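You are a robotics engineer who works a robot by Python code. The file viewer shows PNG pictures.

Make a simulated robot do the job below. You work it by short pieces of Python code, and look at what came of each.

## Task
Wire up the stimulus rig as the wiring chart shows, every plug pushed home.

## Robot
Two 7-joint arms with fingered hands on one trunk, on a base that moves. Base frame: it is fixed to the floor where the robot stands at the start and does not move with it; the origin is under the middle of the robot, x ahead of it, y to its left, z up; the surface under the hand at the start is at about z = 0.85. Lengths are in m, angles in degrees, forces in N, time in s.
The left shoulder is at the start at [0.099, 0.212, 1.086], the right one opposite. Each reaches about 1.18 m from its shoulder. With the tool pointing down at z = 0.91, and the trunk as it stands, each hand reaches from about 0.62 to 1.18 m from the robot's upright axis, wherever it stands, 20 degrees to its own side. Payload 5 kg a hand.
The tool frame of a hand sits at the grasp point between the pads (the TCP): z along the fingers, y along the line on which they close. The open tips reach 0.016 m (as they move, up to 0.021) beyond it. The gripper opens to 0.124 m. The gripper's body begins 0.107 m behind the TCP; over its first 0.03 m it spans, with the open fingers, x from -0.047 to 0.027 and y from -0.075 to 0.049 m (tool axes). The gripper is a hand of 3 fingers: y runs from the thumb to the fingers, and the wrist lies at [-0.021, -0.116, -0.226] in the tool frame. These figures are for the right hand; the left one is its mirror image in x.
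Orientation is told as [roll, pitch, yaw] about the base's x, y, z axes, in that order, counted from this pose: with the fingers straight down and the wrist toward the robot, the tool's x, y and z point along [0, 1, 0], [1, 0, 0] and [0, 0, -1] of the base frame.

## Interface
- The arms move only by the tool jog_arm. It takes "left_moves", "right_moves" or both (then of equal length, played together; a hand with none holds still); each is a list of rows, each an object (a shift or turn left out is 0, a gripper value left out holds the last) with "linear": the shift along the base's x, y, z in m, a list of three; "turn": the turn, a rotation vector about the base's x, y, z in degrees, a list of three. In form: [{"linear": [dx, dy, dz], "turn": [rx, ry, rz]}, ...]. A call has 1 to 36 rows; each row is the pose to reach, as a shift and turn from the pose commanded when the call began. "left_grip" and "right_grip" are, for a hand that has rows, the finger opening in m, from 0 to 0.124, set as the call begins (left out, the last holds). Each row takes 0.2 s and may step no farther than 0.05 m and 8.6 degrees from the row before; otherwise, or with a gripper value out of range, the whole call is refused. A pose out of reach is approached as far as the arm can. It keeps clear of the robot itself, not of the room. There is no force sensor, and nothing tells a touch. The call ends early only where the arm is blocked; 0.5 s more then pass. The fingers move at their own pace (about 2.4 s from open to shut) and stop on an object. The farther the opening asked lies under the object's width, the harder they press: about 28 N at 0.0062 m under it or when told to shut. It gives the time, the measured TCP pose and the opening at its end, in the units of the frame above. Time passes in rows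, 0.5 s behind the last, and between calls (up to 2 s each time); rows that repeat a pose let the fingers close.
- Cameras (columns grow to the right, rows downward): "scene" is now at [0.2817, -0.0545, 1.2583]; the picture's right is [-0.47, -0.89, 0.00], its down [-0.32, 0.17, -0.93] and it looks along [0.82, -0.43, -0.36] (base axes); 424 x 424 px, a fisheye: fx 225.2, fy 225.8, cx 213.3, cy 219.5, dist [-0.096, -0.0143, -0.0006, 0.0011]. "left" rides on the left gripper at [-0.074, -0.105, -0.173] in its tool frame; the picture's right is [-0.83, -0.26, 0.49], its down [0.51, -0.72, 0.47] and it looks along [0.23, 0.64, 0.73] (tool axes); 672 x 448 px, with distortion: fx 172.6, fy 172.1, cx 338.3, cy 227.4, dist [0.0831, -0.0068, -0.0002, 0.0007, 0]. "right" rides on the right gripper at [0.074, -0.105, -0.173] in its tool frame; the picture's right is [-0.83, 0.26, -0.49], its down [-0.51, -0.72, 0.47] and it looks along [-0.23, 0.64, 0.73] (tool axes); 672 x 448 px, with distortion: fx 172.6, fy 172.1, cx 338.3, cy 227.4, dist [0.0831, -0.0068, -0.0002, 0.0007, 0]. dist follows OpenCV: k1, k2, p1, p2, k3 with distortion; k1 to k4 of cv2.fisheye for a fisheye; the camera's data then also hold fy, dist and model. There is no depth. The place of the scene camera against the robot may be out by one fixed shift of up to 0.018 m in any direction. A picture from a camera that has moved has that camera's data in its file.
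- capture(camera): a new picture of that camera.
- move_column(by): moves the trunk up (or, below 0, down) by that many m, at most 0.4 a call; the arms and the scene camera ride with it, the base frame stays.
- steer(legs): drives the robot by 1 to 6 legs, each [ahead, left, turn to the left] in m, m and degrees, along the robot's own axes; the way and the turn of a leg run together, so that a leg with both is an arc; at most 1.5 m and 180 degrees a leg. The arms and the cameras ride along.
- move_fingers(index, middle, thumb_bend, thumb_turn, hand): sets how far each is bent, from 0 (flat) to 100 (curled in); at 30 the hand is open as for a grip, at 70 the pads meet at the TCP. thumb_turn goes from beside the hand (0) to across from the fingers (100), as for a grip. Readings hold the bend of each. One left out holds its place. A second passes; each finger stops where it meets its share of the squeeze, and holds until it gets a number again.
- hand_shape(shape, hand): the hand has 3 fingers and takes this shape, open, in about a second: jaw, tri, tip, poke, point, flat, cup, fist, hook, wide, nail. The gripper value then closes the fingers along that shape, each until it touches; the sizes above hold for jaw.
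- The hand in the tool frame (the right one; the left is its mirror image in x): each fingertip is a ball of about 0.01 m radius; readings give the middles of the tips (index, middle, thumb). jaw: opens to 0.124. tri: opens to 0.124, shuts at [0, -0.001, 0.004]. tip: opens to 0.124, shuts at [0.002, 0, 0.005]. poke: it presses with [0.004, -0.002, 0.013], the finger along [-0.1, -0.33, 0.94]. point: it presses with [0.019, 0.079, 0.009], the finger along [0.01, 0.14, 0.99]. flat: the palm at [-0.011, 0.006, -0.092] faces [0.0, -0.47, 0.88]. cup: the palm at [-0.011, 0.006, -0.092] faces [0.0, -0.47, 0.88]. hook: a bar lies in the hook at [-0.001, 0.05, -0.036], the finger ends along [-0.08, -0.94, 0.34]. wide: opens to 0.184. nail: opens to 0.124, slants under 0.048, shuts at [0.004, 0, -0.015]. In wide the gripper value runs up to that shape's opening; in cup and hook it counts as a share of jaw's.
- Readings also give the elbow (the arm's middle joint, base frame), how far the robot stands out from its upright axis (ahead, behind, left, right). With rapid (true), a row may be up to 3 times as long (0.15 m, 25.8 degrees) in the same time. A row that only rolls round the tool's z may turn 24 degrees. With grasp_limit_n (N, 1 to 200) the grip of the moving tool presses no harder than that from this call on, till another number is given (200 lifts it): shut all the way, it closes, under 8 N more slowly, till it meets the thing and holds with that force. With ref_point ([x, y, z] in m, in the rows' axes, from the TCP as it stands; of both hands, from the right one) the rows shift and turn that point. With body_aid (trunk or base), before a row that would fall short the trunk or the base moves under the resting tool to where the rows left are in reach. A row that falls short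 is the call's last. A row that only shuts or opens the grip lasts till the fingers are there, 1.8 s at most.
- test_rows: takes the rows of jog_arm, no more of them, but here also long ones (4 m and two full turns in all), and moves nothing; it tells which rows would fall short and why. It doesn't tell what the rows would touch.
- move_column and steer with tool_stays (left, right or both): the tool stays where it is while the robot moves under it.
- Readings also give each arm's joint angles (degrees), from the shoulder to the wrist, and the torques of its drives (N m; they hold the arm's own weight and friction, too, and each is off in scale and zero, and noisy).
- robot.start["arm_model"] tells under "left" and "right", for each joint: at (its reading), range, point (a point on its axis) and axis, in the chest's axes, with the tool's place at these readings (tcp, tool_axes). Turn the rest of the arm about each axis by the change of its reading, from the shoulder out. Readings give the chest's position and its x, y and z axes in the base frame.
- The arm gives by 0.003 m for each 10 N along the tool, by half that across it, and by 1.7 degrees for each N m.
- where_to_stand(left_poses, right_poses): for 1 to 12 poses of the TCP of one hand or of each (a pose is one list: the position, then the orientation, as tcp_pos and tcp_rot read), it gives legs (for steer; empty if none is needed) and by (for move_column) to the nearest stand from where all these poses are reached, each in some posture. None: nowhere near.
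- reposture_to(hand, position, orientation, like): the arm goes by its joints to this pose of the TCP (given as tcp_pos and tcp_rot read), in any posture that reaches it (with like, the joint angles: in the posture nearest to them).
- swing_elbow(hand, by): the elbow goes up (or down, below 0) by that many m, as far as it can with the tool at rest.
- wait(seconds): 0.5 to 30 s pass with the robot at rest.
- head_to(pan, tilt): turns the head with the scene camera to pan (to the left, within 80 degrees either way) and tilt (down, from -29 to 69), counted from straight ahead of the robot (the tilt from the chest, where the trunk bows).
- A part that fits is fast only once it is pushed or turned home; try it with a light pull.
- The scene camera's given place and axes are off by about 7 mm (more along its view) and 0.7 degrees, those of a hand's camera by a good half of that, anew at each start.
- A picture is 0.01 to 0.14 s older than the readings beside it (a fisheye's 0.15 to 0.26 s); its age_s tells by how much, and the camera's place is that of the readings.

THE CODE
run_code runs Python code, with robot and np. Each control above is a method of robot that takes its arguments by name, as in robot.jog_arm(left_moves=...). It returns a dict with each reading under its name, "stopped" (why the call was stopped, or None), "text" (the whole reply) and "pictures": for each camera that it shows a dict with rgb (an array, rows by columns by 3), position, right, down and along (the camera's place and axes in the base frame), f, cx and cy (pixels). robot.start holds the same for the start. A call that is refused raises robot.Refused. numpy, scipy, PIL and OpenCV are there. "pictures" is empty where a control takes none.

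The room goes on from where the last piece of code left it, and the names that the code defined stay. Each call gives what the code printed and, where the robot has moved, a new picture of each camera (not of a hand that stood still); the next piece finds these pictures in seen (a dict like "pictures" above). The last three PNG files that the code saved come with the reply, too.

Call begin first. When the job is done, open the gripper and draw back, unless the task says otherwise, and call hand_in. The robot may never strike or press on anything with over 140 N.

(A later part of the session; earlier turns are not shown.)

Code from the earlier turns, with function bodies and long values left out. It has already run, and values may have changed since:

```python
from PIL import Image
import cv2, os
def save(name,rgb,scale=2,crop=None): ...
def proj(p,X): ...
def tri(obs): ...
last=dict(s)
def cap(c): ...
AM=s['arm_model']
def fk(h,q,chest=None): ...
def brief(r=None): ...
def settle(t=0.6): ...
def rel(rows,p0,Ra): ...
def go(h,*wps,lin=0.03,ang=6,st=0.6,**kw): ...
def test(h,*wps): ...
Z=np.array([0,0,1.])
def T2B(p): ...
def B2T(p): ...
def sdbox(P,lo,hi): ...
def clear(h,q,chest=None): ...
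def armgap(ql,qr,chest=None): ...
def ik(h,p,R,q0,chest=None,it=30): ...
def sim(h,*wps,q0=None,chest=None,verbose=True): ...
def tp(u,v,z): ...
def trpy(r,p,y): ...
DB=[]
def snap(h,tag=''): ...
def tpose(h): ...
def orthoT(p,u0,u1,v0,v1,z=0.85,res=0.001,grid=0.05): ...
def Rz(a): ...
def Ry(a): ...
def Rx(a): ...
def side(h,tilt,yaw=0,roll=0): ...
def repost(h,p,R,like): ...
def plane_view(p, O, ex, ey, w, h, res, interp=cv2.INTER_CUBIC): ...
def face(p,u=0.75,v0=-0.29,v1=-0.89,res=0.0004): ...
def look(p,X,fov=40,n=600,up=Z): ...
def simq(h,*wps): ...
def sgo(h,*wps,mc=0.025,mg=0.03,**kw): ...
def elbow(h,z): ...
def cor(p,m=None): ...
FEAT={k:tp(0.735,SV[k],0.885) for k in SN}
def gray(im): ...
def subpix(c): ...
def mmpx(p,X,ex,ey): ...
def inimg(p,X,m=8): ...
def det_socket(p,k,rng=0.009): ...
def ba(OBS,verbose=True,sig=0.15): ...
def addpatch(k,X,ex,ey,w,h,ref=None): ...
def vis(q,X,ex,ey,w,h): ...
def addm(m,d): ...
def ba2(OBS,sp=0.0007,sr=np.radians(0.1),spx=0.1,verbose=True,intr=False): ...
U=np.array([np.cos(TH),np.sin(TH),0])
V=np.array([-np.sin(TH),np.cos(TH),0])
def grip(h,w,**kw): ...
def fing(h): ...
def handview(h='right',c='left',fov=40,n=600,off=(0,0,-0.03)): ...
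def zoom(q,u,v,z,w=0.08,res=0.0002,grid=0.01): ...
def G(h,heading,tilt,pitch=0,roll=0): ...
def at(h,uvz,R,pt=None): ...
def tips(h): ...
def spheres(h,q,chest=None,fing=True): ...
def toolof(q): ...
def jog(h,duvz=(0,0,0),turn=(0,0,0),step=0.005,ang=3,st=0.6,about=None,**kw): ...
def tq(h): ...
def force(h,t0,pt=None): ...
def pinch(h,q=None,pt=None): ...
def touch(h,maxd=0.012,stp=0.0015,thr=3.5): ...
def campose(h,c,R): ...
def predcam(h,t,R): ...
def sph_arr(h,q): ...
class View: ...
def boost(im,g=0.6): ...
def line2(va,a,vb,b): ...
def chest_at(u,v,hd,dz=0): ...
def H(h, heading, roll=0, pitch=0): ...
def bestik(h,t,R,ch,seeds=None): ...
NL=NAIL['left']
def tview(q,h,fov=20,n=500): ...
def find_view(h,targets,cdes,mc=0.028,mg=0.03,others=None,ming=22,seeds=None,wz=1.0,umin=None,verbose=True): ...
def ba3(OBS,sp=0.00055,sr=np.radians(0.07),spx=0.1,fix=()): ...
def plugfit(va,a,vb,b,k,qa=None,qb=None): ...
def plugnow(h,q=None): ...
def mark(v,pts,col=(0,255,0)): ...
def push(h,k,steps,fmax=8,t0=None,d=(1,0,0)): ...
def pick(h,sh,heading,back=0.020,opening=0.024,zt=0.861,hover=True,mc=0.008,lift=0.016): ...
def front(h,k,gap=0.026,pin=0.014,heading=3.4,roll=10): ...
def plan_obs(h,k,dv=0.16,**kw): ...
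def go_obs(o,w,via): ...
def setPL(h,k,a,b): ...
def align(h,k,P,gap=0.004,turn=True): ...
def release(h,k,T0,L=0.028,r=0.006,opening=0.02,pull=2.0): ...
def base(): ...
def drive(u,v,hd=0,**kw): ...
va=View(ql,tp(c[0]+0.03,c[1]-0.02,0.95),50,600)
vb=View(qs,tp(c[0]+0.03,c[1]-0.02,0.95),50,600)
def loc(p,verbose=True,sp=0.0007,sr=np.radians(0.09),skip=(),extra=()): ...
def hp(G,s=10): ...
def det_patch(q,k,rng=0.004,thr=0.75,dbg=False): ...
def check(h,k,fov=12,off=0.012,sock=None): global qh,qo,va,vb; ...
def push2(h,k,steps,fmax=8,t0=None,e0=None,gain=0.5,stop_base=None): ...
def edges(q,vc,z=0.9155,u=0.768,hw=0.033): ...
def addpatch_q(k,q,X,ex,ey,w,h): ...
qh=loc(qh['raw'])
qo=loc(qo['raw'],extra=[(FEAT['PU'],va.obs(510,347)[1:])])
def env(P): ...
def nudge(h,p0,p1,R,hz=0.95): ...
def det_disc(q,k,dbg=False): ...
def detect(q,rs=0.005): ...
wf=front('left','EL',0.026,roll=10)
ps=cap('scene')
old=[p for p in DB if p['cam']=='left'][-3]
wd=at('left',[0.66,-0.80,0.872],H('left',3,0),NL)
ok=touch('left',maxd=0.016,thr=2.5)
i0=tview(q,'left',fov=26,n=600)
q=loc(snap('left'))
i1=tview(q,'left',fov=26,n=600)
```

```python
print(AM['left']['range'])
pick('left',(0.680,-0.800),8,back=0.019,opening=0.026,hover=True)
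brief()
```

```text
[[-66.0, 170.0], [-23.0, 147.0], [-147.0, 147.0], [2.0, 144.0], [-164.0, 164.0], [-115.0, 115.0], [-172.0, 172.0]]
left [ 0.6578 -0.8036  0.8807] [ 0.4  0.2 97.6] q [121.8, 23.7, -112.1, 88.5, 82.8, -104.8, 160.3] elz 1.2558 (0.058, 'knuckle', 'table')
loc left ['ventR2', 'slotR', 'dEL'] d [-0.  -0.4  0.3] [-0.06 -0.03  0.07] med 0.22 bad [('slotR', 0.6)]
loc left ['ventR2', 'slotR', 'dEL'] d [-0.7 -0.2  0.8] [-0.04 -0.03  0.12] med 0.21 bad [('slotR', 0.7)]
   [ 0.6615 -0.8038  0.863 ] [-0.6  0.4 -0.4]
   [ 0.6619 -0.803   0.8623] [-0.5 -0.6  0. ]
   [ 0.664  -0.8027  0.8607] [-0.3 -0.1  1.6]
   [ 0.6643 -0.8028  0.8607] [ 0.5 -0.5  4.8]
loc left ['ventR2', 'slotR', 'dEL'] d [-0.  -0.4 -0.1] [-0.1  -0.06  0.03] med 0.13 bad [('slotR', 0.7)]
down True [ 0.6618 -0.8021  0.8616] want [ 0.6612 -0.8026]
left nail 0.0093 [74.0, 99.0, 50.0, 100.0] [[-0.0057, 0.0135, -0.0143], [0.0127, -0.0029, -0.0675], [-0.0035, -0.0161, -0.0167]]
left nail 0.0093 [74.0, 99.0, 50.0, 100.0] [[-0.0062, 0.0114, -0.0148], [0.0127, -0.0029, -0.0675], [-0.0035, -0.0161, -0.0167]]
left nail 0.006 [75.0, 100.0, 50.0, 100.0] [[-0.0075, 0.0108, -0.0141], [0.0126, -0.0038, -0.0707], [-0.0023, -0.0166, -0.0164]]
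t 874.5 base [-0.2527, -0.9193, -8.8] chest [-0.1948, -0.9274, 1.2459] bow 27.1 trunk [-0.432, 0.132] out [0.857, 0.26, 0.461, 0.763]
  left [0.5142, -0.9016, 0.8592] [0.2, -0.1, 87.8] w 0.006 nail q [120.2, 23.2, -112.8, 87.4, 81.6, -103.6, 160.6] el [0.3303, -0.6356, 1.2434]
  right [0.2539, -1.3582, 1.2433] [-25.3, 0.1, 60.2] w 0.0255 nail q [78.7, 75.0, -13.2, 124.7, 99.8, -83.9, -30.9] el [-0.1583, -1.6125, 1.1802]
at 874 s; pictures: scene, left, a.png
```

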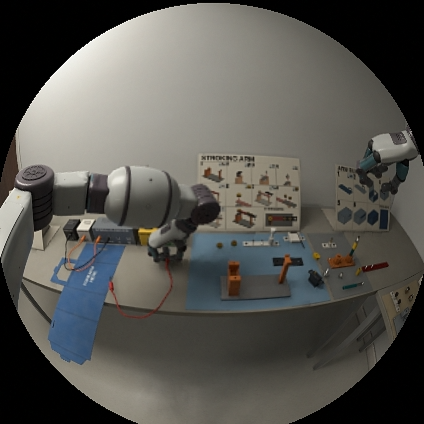

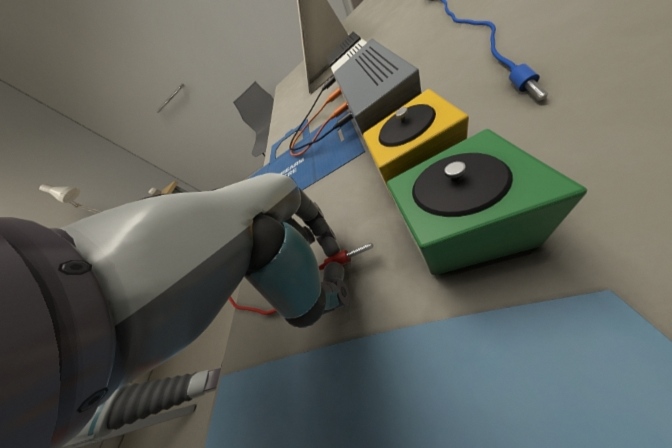

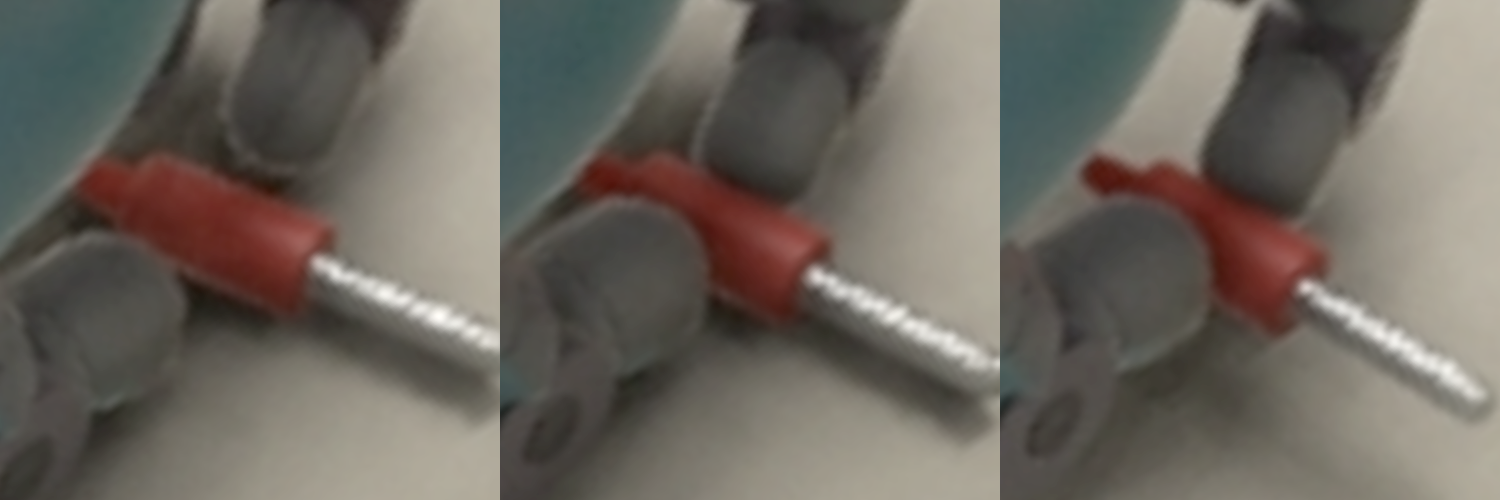

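```python
PL={'tip':np.array([-0.053,-0.008,-0.011]),'base':np.array([-0.0235,-0.004,-0.010])}
for k,roll in(('WR',0),('WR',10),('EL',0),('EL',10)):
    wf=front('left',k,0.02,heading=7,roll=roll); S=FEAT[k]
    ql_,e=ik('left',*wf,last['left_joint angles'])
    print(k,roll,ql_.round(),clear('left',ql_),'own cam',B2T(predcam('left',*wf)['position']).round(3))
    w=find_view('right',[S,S-U*0.05],[0.70,B2T(S)[1]-0.16,0.915],others=[ql_],umin=0.66,mc=0.035)
```

```text
WR 0 [ 122.   30. -115.   89.   79. -101.  154.] (0.047, 'knuckle', 'boxes') own cam [ 0.759 -0.809  1.04 ]
view cam [ 0.663 -1.003  0.998] cost 0.0119 clear 0.035 gap 0.030 q [ 87.  32. -63.  92.  33. -20. -28.] elz 1.04 uv [[220.0, 90.0], [195.0, 22.0]] tcp [ 0.849 -0.905  1.029] [-65. -20.  89.]
WR 10 [ 121.   35. -111.   91.   80.  -95.  152.] (0.038, 'knuckle', 'table') own cam [ 0.756 -0.78   1.054]
view cam [ 0.675 -0.99   0.972] cost 0.0083 clear 0.035 gap 0.029 q [ 94.  28. -73.  83.  68. -24. -57.] elz 1.07 uv [[297.0, 141.0], [287.0, 96.0]] tcp [ 0.843 -0.862  0.952] [-54. -11.  96.]
EL 0 [ 121.   22. -112.   85.   82. -104.  159.] (0.048, 'knuckle', 'table') own cam [ 0.759 -0.899  1.04 ]
view cam [ 0.66  -1.065  0.988] cost 0.0083 clear 0.034 gap 0.029 q [ 96.  32. -75.  82.  80. -44. -60.] elz 1.09 uv [[350.0, 159.0], [338.0, 123.0]] tcp [ 0.811 -0.954  0.889] [-34.   1.  93.]
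EL 10 [ 120.   27. -109.   88.   82.  -97.  158.] (0.038, 'knuckle', 'table') own cam [ 0.756 -0.871  1.054]
view cam [ 0.669 -1.05   0.981] cost 0.0061 clear 0.035 gap 0.030 q [ 98.  32. -78.  88.  60. -34. -61.] elz 1.10 uv [[347.0, 149.0], [349.0, 104.0]] tcp [ 0.836 -0.927  0.933] [-57.  10.  98.]
at 874 s; pictures: none, as the robot has not moved
```

```python
wf=front('left','EL',0.024,heading=7,roll=10)
sgo('left',wf,mc=0.015,lin=0.006,ang=3); fing('left')
def wire(q,segs,scale=2):
    im=cv2.resize(q['rgb'],None,fx=scale,fy=scale,interpolation=cv2.INTER_CUBIC)
    for a,b in segs:
        P=np.array([tp(*(np.array(a)*(1-x)+np.array(b)*x)) for x in np.linspace(0,1,20)]); uv=proj(q,P)*scale+0.5*(scale-1)
        for p1,p2 in zip(uv[:-1],uv[1:]):
            if abs(p1).max()<5000 and abs(p2).max()<5000: cv2.line(im,tuple(np.round(p1).astype(int)),tuple(np.round(p2).astype(int)),(255,0,255),1)
    return im
def boxsegs(lo,hi):
    import itertools
    C=list(itertools.product(*zip(lo,hi))); return [(a,b) for a in C for b in C if a<b and sum(x!=y for x,y in zip(a,b))==1]
segs=[((0.825,-0.89,0.85),(0.975,-0.89,1.12)),((0.825,-0.89,0.85),(0.825,-1.51,0.85)),((0.975,-0.89,1.12),(0.975,-1.51,1.12))]+boxsegs([0.52,-1.6,0.85],[0.62,-0.97,0.95])
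L=[p for p in DB if p['cam']=='left']
for i,p in enumerate(L[-16:]): print(i-16,B2T(p['position']).round(2),end='; ')
cand=[p for p in L[-16:] if B2T(p['position'])[2]>1.2 and B2T(p['position'])[1]<-0.88][-1]
Image.fromarray(wire(cor(cand),segs)).save('a.png')
Image.fromarray(wire(cor(snap('right')),segs)).save('b.png')
```

```text
left [ 0.6715 -0.8099  0.8696] [-0.2 10.2 97. ] q [120.3, 27.6, -109.0, 89.2, 82.4, -97.1, 158.1] elz 1.2438 (0.038, 'knuckle', 'table')
left nail 0.0059 [75.0, 100.0, 50.0, 100.0] [[-0.0075, 0.0108, -0.0141], [0.0126, -0.0038, -0.0707], [-0.0035, -0.0158, -0.0155]]
-16 [ 0.82 -0.51  1.03]; -15 [ 0.78 -0.54  1.28]; -14 [ 0.74 -0.57  1.51]; -13 [ 0.63 -0.79  1.51]; -12 [ 0.46 -0.82  1.41]; -11 [ 0.5  -0.95  1.26]; -10 [ 0.73 -0.9   1.15]; -9 [ 0.74 -0.88  1.06]; -8 [ 0.74 -0.88  1.06]; -7 [ 0.74 -0.9   1.02]; -6 [ 0.74 -0.9   1.05]; -5 [ 0.74 -0.9   1.05]; -4 [ 0.75 -0.9   1.03]; -3 [ 0.75 -0.9   1.02]; -2 [ 0.75 -0.9   1.02]; -1 [ 0.75 -0.9   1.03];
at 877 s; pictures: scene, left, a.png, b.png
```

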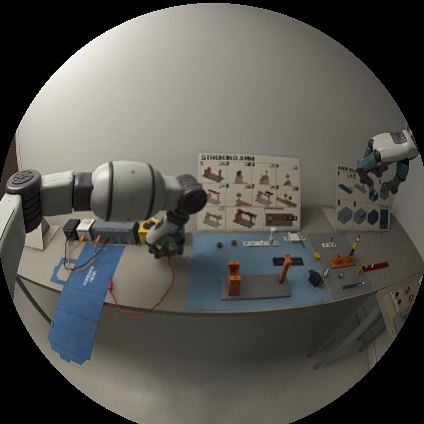

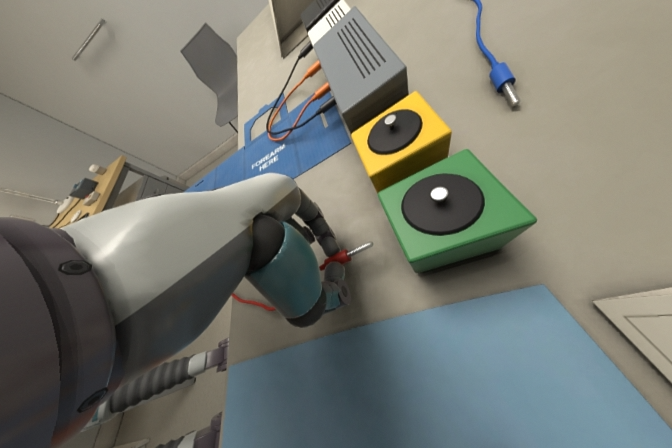

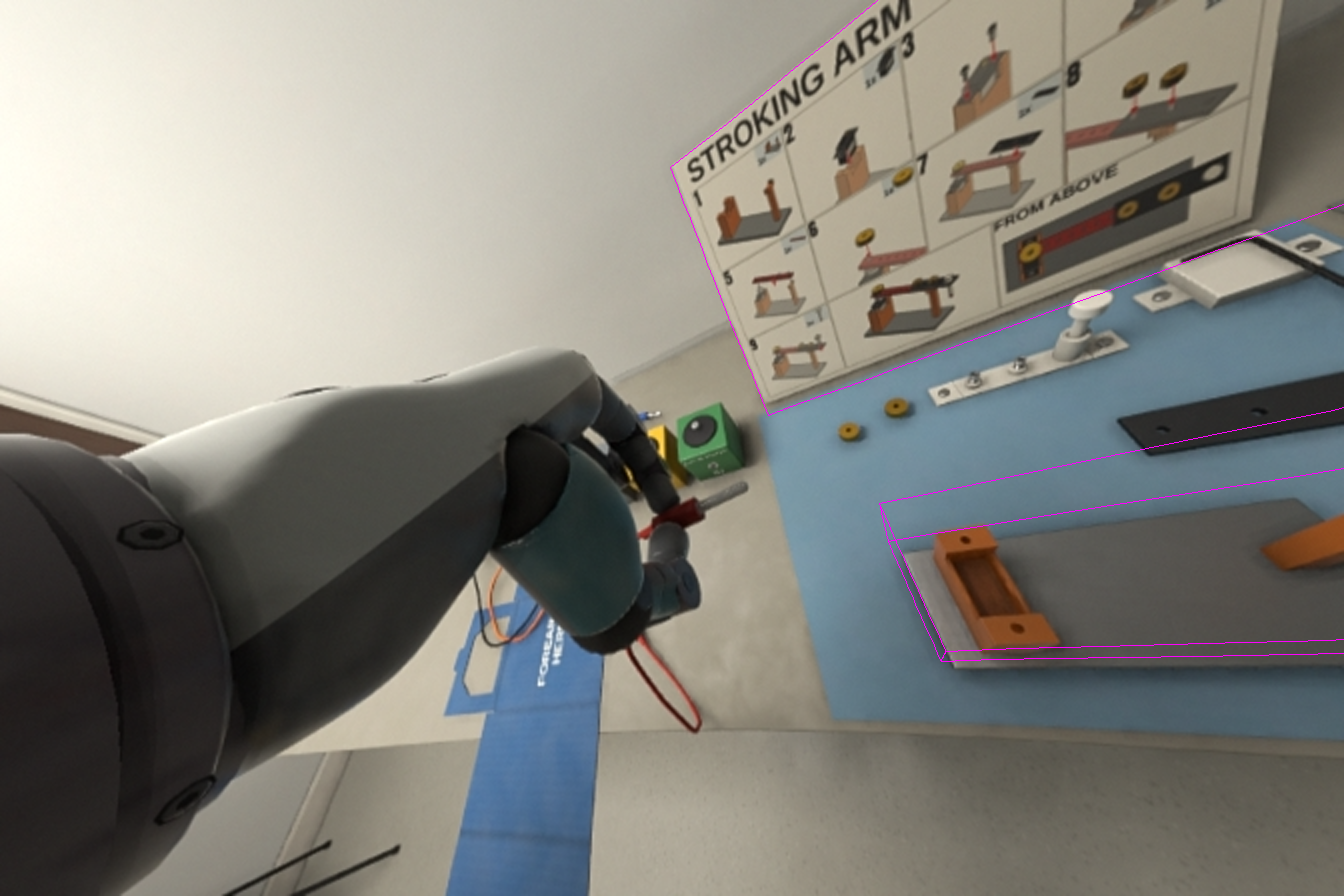

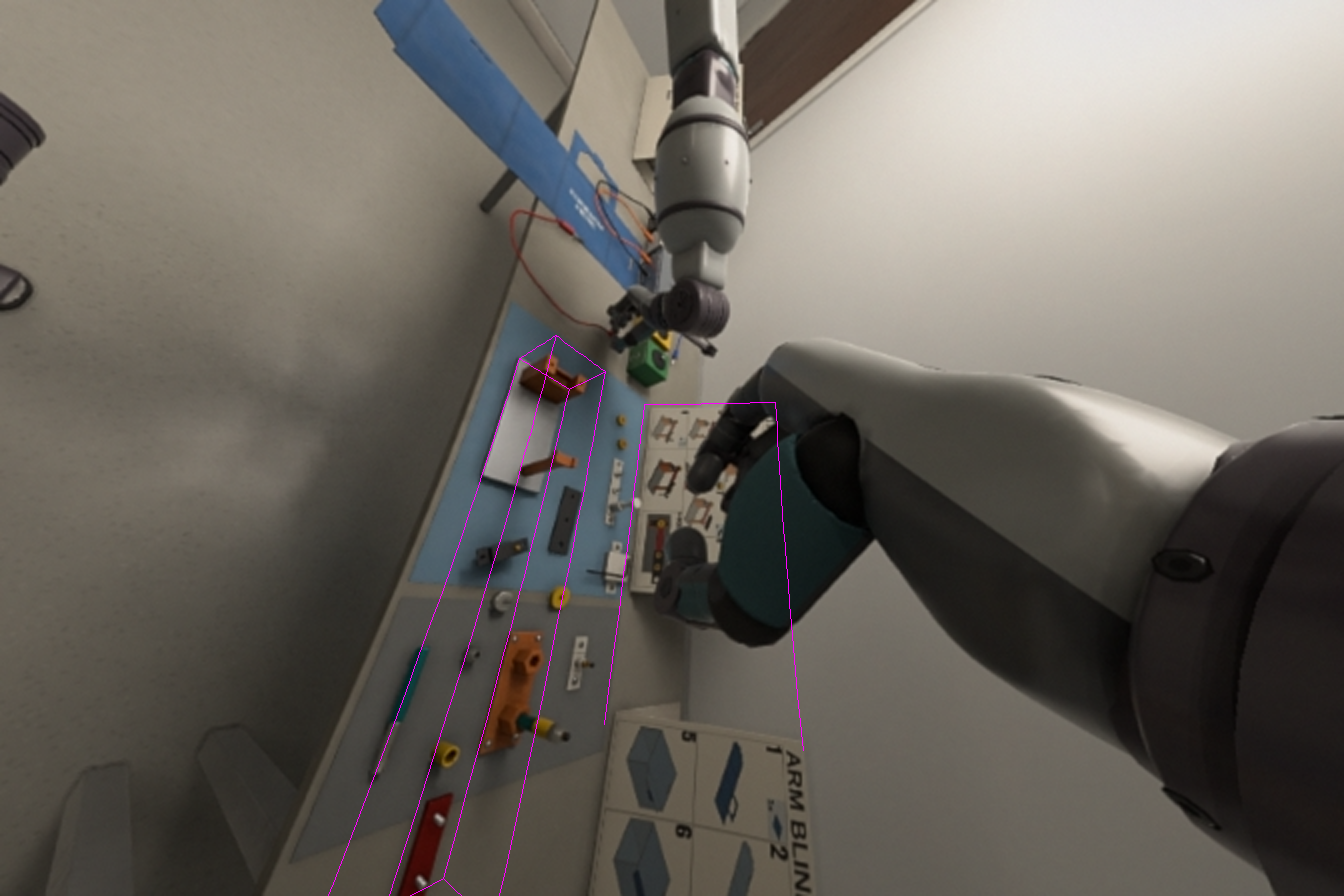

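```python
pr=cor(DB[-1]); pl=cor(cand); ps=seen['scene']
for nm,ob in dict(post=[(pr,570/2,461/2),(ps,287,257)],knob=[(pr,636/2,503/2),(pl,1090/2,303/2)],tower=[(pr,580/2,382/2),(pl,965/2,540/2)]).items():
    X,e=tri(ob); print(nm,B2T(X).round(3),e)
_env4=env
def env(P):
    d=_env4(P); T=B2T(P)
    d['stuff']=np.minimum(d['stuff'],np.minimum(sdbox(T,[0.53,-1.27,0.85],[0.60,-1.18,0.975]),sdbox(T,[0.73,-1.40,0.85],[0.80,-1.12,0.915])))
    d['stuff']=np.minimum(d['stuff'],sdbox(T,[0.5,-1.6,0.85],[0.82,-0.96,0.862]))
    return d
w,via=plan_obs('left','EL',dv=0.16,mc=0.035)
print(B2T(via[0]))
q_=sim('right',via); qv,_=ik('right',*via,w[2]); print(qv.round(),fk('right',qv)[2][3]); sim('right',w[:2],q0=qv)
```

```text
post [ 0.593 -1.152  0.951] [array([ 1.5, -0.1]), array([0.4, 1.4])]
knob [ 0.765 -1.165  0.918] [array([-0.5, -0.1]), array([-0. , -1.2])]
tower [ 0.586 -1.01   0.937] [array([-0.1, -0.1]), array([-0. , -0.2])]
view cam [ 0.671 -1.079  0.977] cost 0.0087 clear 0.034 gap 0.029 q [100.  35. -82.  87.  72. -30. -67.] elz 1.12 uv [[349.0, 152.0], [349.0, 116.0]] tcp [ 0.831 -0.949  0.926] [-54.   7. 100.]
[ 0.7415 -1.0892  1.0058]
 sim err 0.0000 clear (0.056, 'fore', 'stuff') gap (0.102, 'fore', 'palm') q [ 73.  43. -36. 106.  70. -58. -80.] elbow [ 0.02 -1.49  1.  ]
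[103.  56. -79. 106.  81. -34. -71.] [ 0.0202 -1.5566  1.1664]
 sim err 0.0000 clear (0.033, 'cam', 'stuff') gap (0.043, 'cam', 'palm') q [101.  35. -82.  87.  72. -30. -67.] elbow [ 0.14 -1.45  1.12]
at 877 s; pictures: none, as the robot has not moved
```

```python
via=(w[0]+T2B([-0.08,-0.12,0.11]),w[1])
sgo('right',via,lin=0.02,ang=5); qv,_=ik('right',*via,w[2]); elbow('right',fk('right',qv)[2][3][2]); brief()
sim('right',w[:2])
mid=(0.35*via[0]+0.65*w[0],w[1])
sgo('right',mid,mc=0.03,mg=0.03,lin=0.012)
save('a.png',cap('scene')['rgb'],3,crop=(90,130,390,330))
```

```text
resid right [ 0.0005 -0.0031  0.002 ] [-0.1198 -0.2585  0.1906]
right [ 0.7505 -1.0662  1.0338] [-53.4   6.6  99.6] q [76.8, 40.4, -37.5, 105.0, 68.9, -60.3, -77.1] elz 1.0094 (0.068, 'fore', 'stuff')
t 884.7 base [-0.2527, -0.9192, -8.8] chest [-0.1956, -0.9294, 1.2475] bow 26.9 trunk [-0.432, 0.132] out [0.863, 0.26, 0.493, 0.658]
  left [0.5254, -0.9114, 0.8689] [-0.2, 10.2, 87.3] w 0.0062 nail q [119.7, 27.5, -109.2, 88.9, 82.3, -96.8, 158.1] el [0.3214, -0.6011, 1.2455]
  right [0.5607, -1.1773, 1.034] [-53.5, 6.8, 90.3] w 0.0255 nail q [102.6, 52.5, -75.8, 104.7, 80.2, -37.5, -69.7] el [0.0427, -1.5425, 1.1676]
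 sim err 0.0000 clear (0.033, 'fore', 'stuff') gap (0.042, 'cam', 'palm') q [ 98.  35. -80.  87.  72. -31. -68.] elbow [ 0.14 -1.44  1.11]
  resid right [ 0.0001  0.0037 -0.0012] [0.1807 0.3371 0.2201]
right [ 0.804  -0.9949  0.9655] [-54.    6.9  99.5] q [99.3, 41.5, -78.1, 94.5, 72.4, -33.5, -67.2] elz 1.1264 (0.05, 'cam', 'stuff')
at 888 s; pictures: scene, right, a.png
```

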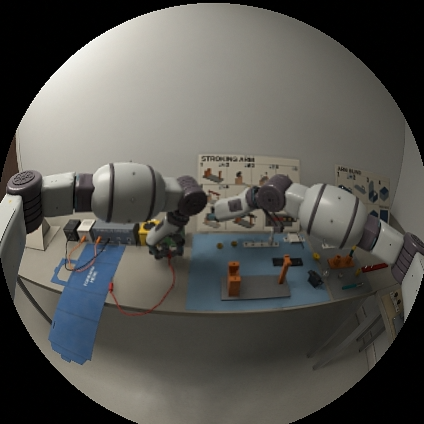

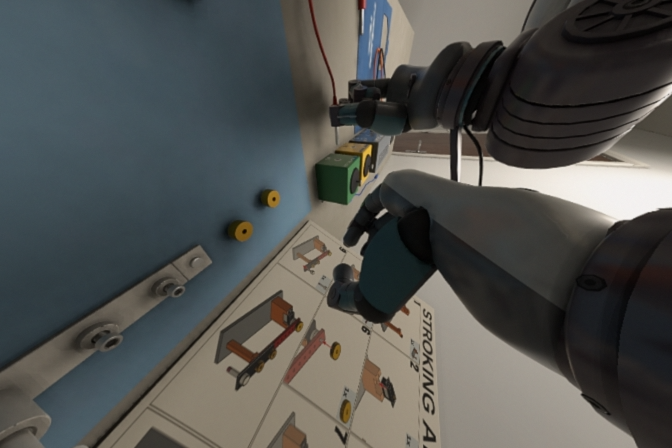

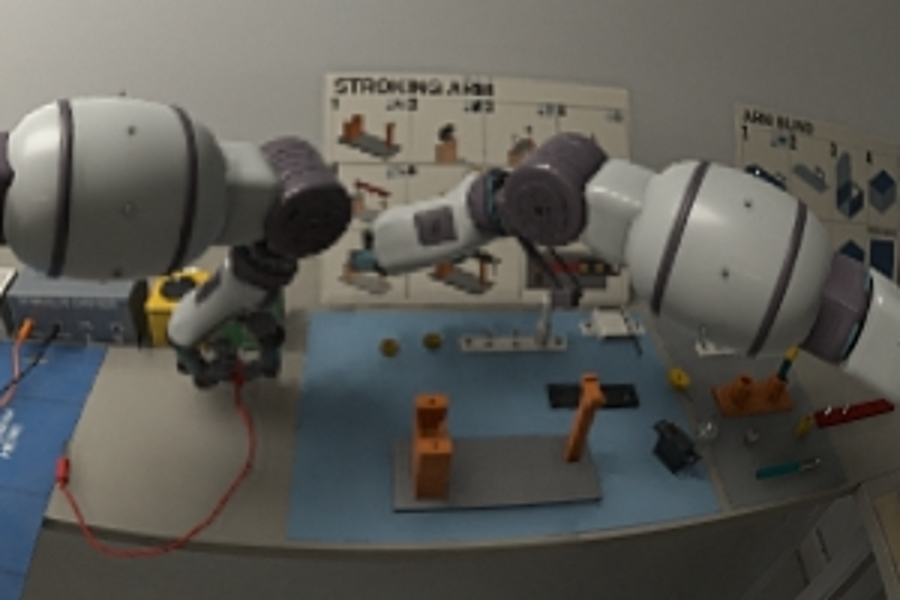

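```python
w9=(0.08*via[0]+0.92*w[0],w[1])
sgo('right',w9,mc=0.028,mg=0.03,lin=0.008); settle(0.6)
check('left','EL',fov=16,off=0.028)
```

```text
resid right [-0.002   0.0001  0.0012] [ 0.0802 -0.2585  0.191 ]
right [ 0.827  -0.9586  0.9334] [-53.4   6.8  99.6] q [98.9, 36.0, -79.7, 88.3, 71.7, -31.8, -67.6] elz 1.1177 (0.036, 'cam', 'stuff')
loc left 5 d [-0.5 -0.9  1.1] [-0.15 -0.06  0.09] med 0.11 bad [('slotR', 0.5)]
loc: none
own cam: tip [-24.8   0.1   0.7] base [-54.5   0.2  -1. ] | reading: tip [-23.1  -0.3  -0.2]
at 891 s; pictures: scene, right, a.png
```

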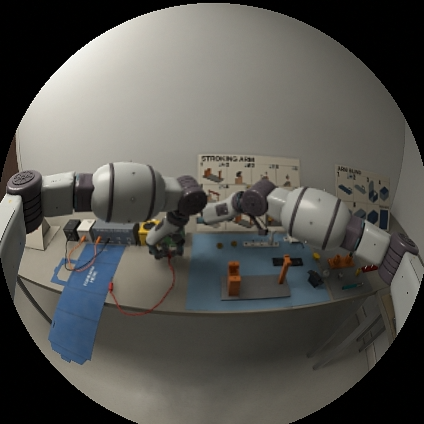

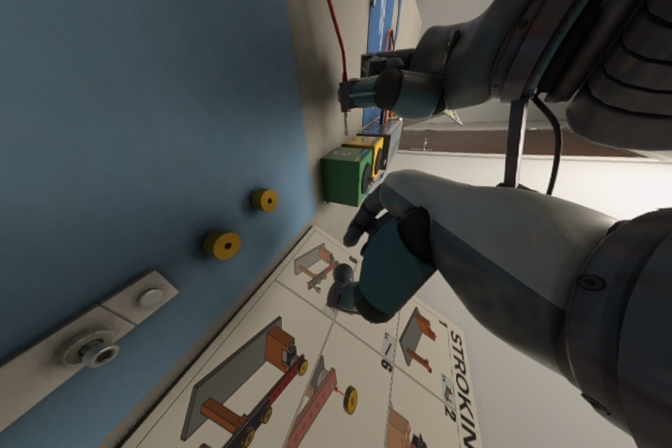

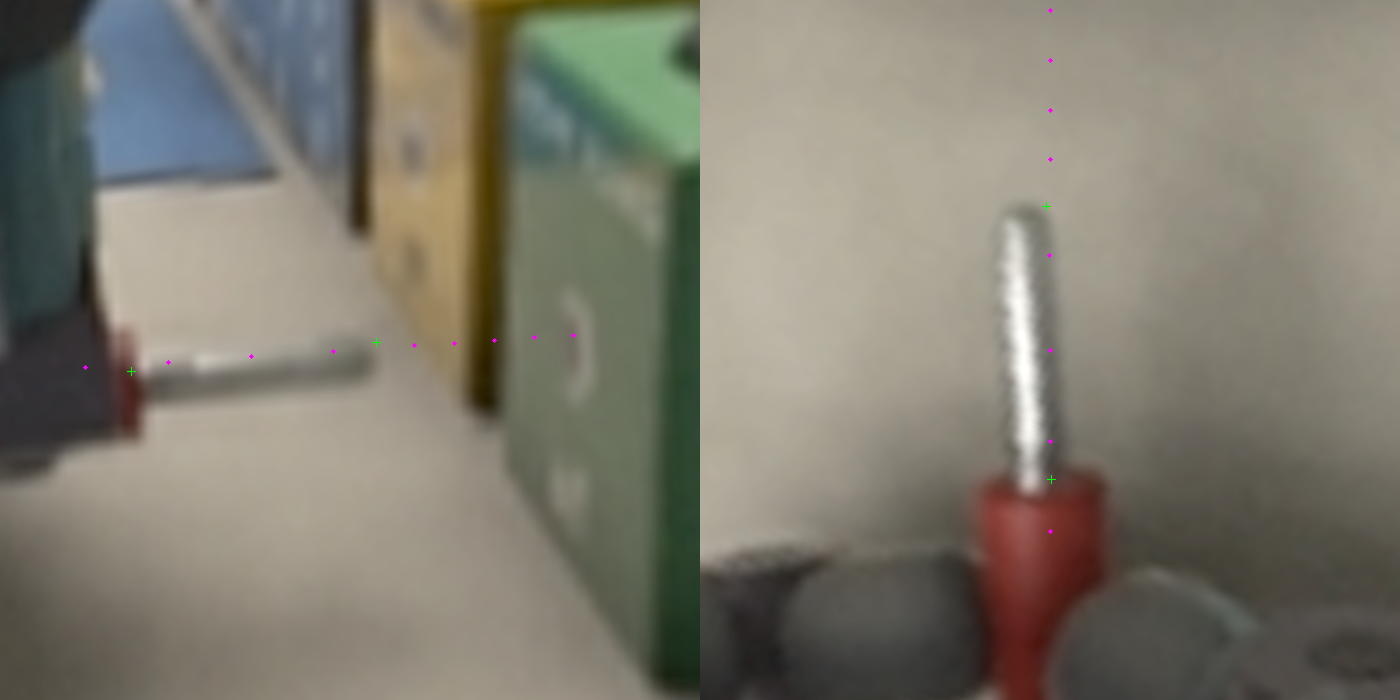

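```python
print(va.px(np.array([FEAT['EL'],FEAT['WR']])))
ex=[(FEAT['EL'],va.obs(573,346)[1:])]
qo2=loc(qo['raw'],extra=ex)
P=plugfit(va,[(377,358),(135,385)],vb,[(1023-700,204),(1042-700,480)],'EL',qa=qo2)
t,R=toolof(qh); PL['tip']=(P[0]-t)@R; PL['base']=(P[1]-t)@R; print(PL)
v2=View(qo2,FEAT['EL']+V*0.02,14,800)
Image.fromarray(mark(v2,[FEAT['EL'],FEAT['WR'],FEAT['EL']+Z*0.0065,FEAT['EL']-Z*0.0065,tp(0.7478,-0.8089-0.033,0.85),tp(0.7478,-0.8089+0.033,0.85),tp(0.7478,-0.8089-0.033,0.916),tp(0.7478,-0.8089+0.033,0.916)],(255,0,255))).save('a.png')
```

```text
[[573.1173 334.5709]
 [414.4377 142.8202]]
loc right ['man'] d [ 1.   0.1 -0. ] [-0.    0.07  0.03] med 0.02 bad []
  rel socket mm [-24.4   3.   -0.8] [array([ 0.1, -0.4]), array([ 0.5, -0. ])]
  rel socket mm [-54.4   1.2  -1.5] [array([ 0.2, -0.4]), array([ 0.4, -0. ])]
len 30.0 heading 3.5 pitch 1.2
{'tip': array([-0.0537, -0.0049, -0.01  ]), 'base': array([-0.0238, -0.003 , -0.0097])}
at 891 s; pictures: a.png
```

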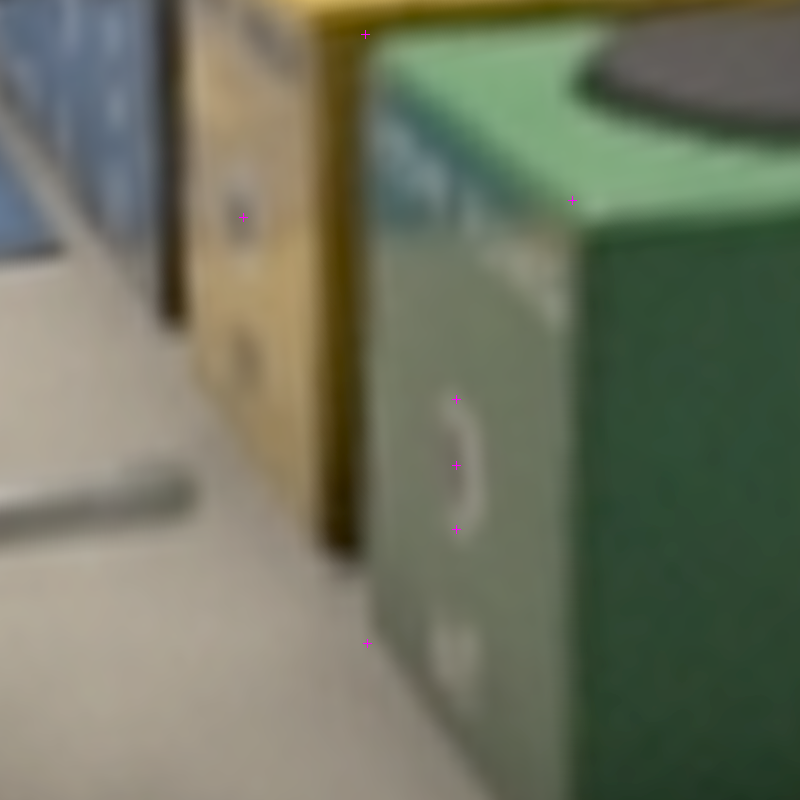

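```python
align('left','EL',P,gap=0.004); fing('left')
check('left','EL',fov=12,off=0.012)
```

```text
left nail 0.0063 [75.0, 100.0, 50.0, 100.0] [[-0.006, 0.0112, -0.015], [0.0126, -0.0038, -0.0707], [-0.0023, -0.0158, -0.0161]]
loc left 5 d [-0.3 -1.   1. ] [-0.01 -0.06  0.05] med 0.06 bad [('slotR', 0.7)]
loc: none
own cam: tip [-4.2 -1.1 -0. ] base [-34.1  -1.6  -0.2] | reading: tip [-2.3 -2.3 -0. ]
at 896 s; pictures: scene, left, a.png
```

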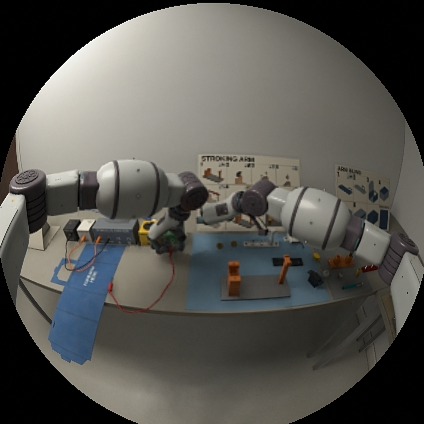

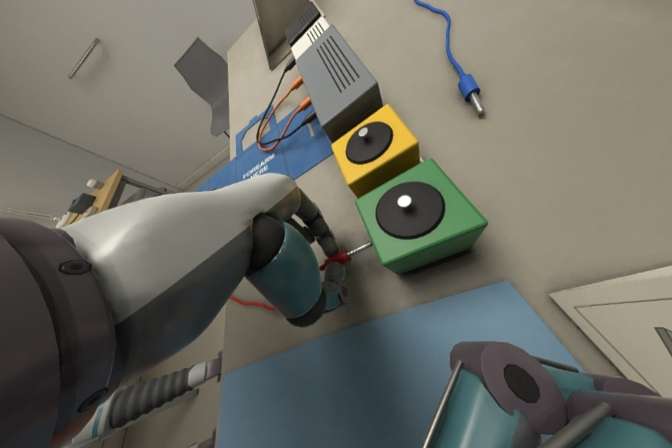

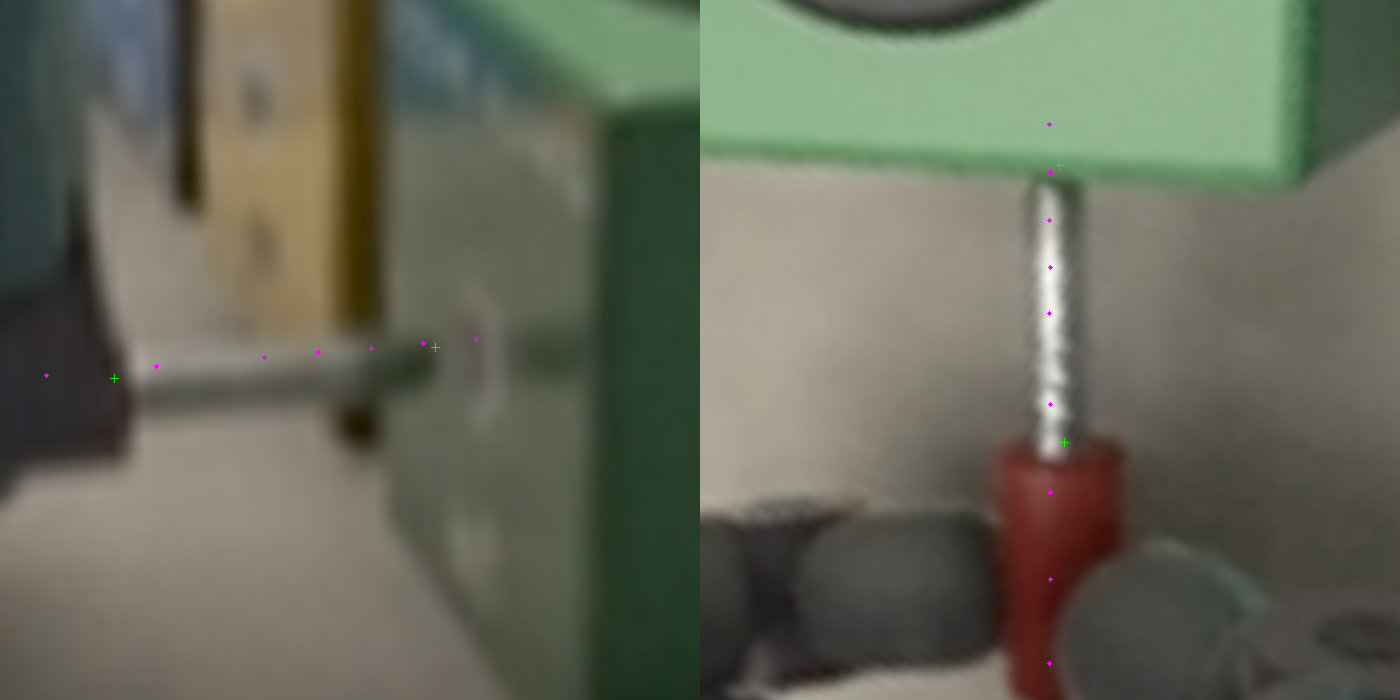

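```python
jog('left',(0,0.0009,0))
T0=push2('left','EL',[0.002]*7,fmax=5); fing('left')
check('left','EL',fov=12,off=0.012)
```

```text
tip [-2.7  0.1 -0.2] base [-32.6  -0.5  -0.3] 5 F [0.2 0.5 0.8] w 0.0063
  tip [-0.1  0.2 -0.4] base [-30.1  -0.3  -0.5] 5 F [0.1 0.3 0.2] w 0.0063
  tip [1.9 0.1 0.9] base [-28.1  -0.4   0.8] 4 F [-0.4 -0.   0.6] w 0.0063
  tip [ 3.8  0.2 -0.6] base [-26.1  -0.3  -0.7] 4 F [-0.2  0.4  0.5] w 0.0063
  tip [ 5.4  0.4 -0.5] base [-24.5  -0.1  -0.7] 6 F [ 0.3  0.3 -0.6] w 0.0063
  tip [6.9 0.1 0.2] base [-23.1  -0.4   0.1] 6 F [-0.4  0.2  0.2] w 0.0063
  tip [ 9.2 -0.   0.8] base [-20.7  -0.5   0.7] 4 F [-0.5 -0.4 -0. ] w 0.0064
left nail 0.0064 [75.0, 100.0, 50.0, 100.0] [[-0.006, 0.0112, -0.015], [0.0126, -0.0038, -0.0707], [-0.0023, -0.0158, -0.0161]]
loc left ['ventR2', 'tuventR', 'slotR', 'dEL'] d [-1.9 -2.5 -0. ] [-0.23 -0.03  0.17] med 0.15 bad [('tuventR', 1.1)]
loc: none
own cam: tip [ 9.2 -0.1  0.9] base [-20.8  -0.6   0.8] | reading: tip [10.5 -1.  -1. ]
at 905 s; pictures: scene, left, a.png
```

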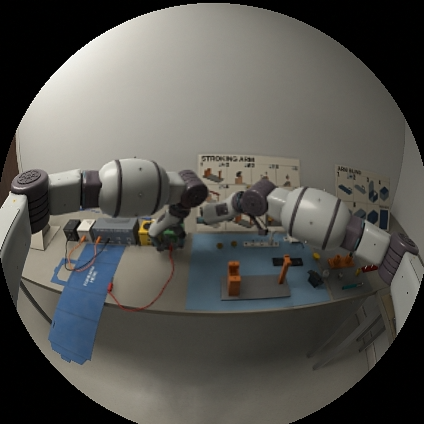

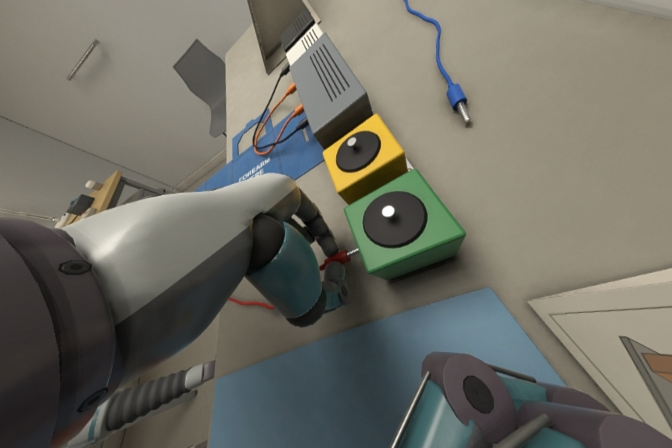

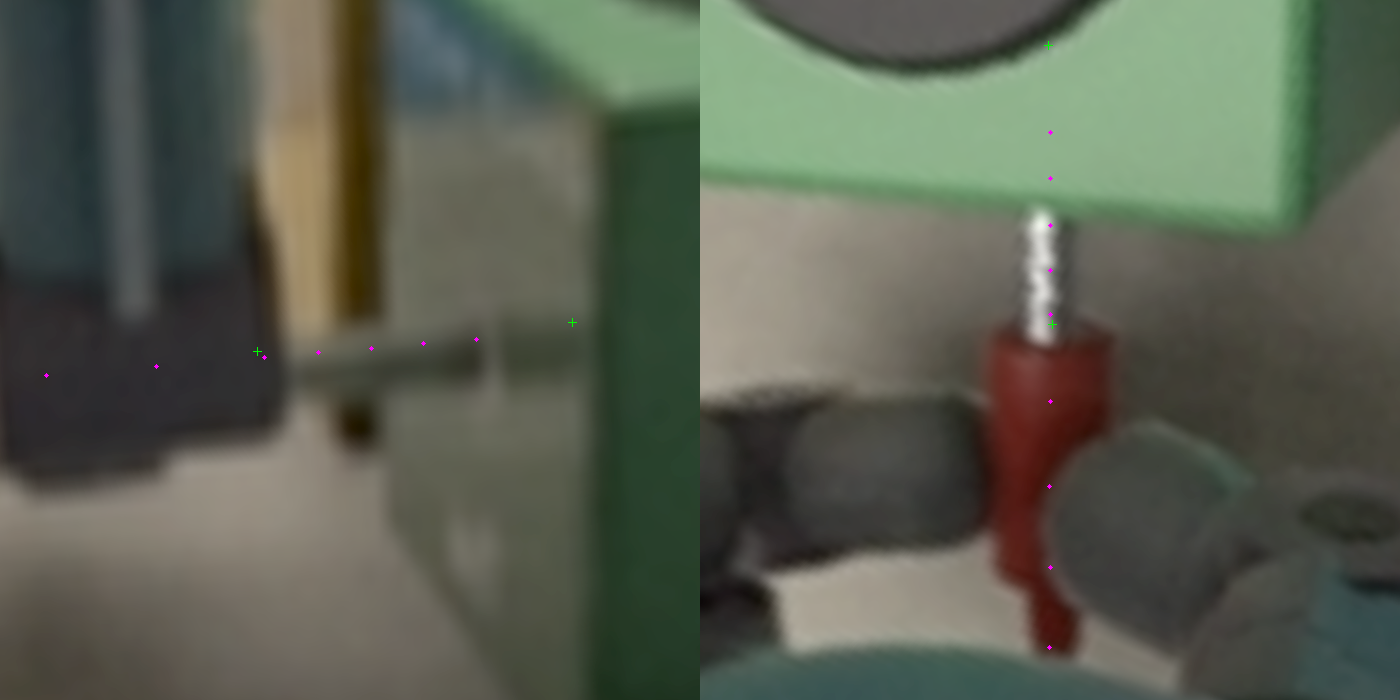

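```python
_detect=detect
SKIP={'tuventR','slotR','tuventL'}
def detect(q,rs=0.005): return [o for o in _detect(q,rs) if o[0] not in SKIP]
push2('left','EL',[0.002]*8,fmax=3.5,t0=T0,gain=0.3,stop_base=-0.006); fing('left')
check('left','EL',fov=12,off=0.012)
```

```text
tip [10.8  0.4 -0.2] base [-19.2  -0.1  -0.4] 3 F [-2.4 -0.6 -0.4] w 0.0064
  tip [11.9  0.4  0.3] base [-18.1  -0.1   0.1] 3 F [-3.7 -0.2  0.3] w 0.0064
left nail 0.0064 [75.0, 100.0, 50.0, 100.0] [[-0.006, 0.0112, -0.015], [0.0126, -0.0038, -0.0707], [-0.0023, -0.0158, -0.0161]]
loc left ['ventL', 'ventR2', 'dEL'] d [-1.3 -1.5  1.1] [0.01 0.01 0.09] med 0.05 bad []
loc: none
own cam: tip [11.9  0.4  0.3] base [-18.1  -0.1   0.1] | reading: tip [13.6 -0.2 -0.7]
at 908 s; pictures: scene, a.png
```

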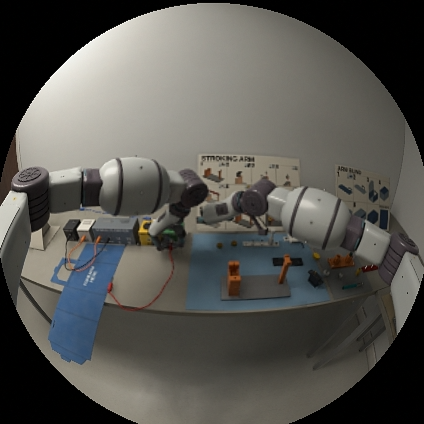

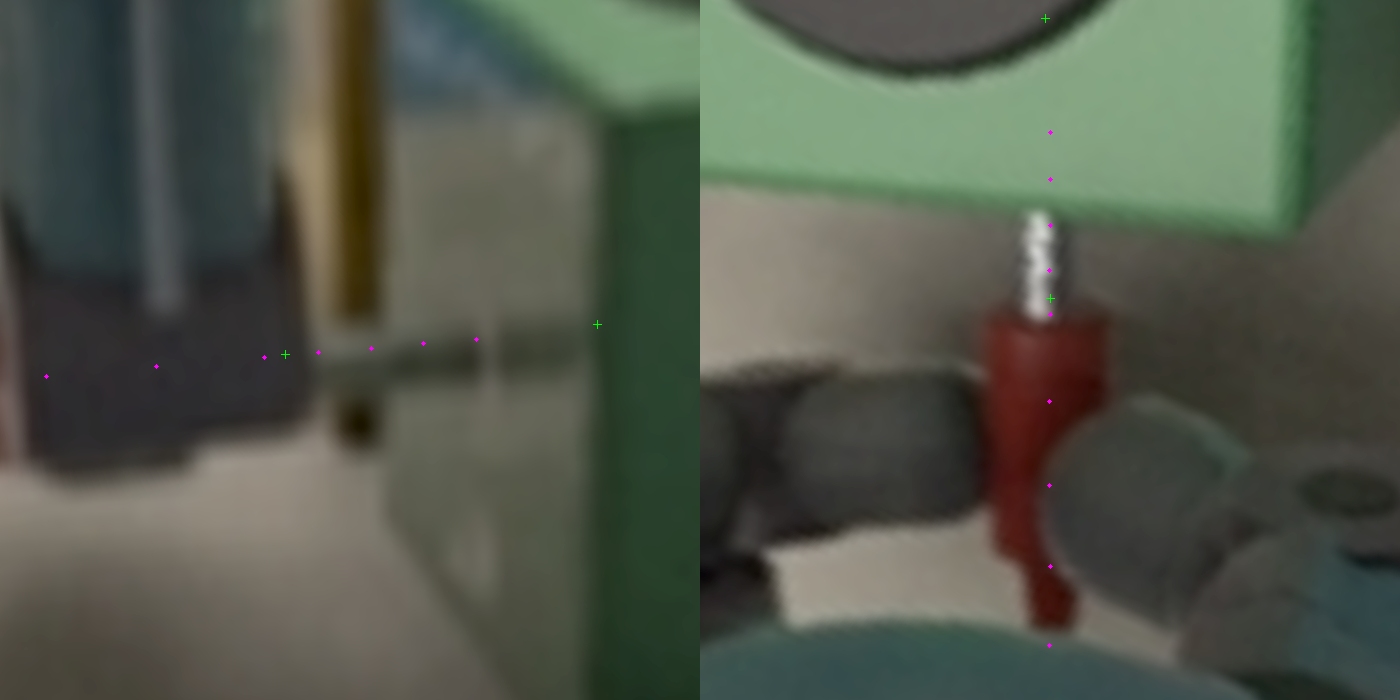

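```python
grip('left',0,grasp_limit_n=19); fing('left'); print(force('left',T0).round(1))
push2('left','EL',[0.002]*6,fmax=12,t0=T0,gain=0.3,stop_base=-0.006); fing('left')
check('left','EL',fov=12,off=0.012)
```

```text
left nail 0.0064 [75.0, 100.0, 50.0, 100.0] [[-0.006, 0.0112, -0.015], [0.0126, -0.0038, -0.0707], [-0.0024, -0.016, -0.0171]]
[-2.9 -0.2  0.3]
  tip [14.4  1.2  0.8] base [-15.5   0.7   0.6] 4 F [-3.3 -0.2 -0.5] w 0.0064
  tip [16.6  0.5  0.5] base [-13.4  -0.    0.3] 4 F [-3.6  0.  -0.1] w 0.0064
  tip [17.8  0.4 -0. ] base [-12.1  -0.1  -0.2] 4 F [-3.2  0.3  1.3] w 0.0064
  tip [18.8  1.3  0.2] base [-11.1   0.7  -0. ] 4 F [-7.8  1.6 -1.1] w 0.0061
  tip [20.1  0.9  0.5] base [-9.9  0.2  0.3] 4 F [-10.    1.7  -0.8] w 0.0061
  tip [23.4  1.2  0.6] base [-6.5  0.6  0.3] 4 F [-6.4  0.2  0.2] w 0.0049
left nail 0.0049 [75.0, 100.0, 50.0, 100.0] [[-0.0074, 0.0115, -0.0138], [0.0126, -0.0038, -0.0707], [-0.0033, -0.0149, -0.0157]]
loc left ['ventL', 'ventR2', 'dEL'] d [-1.9  0.4 -0.4] [-0.1  -0.04 -0.05] med 0.08 bad []
loc: none
own cam: tip [24.3  1.   0.5] base [-5.7  0.4  0.1] | reading: tip [26.4  0.4  0. ]
at 915 s; pictures: scene, left, a.png
```

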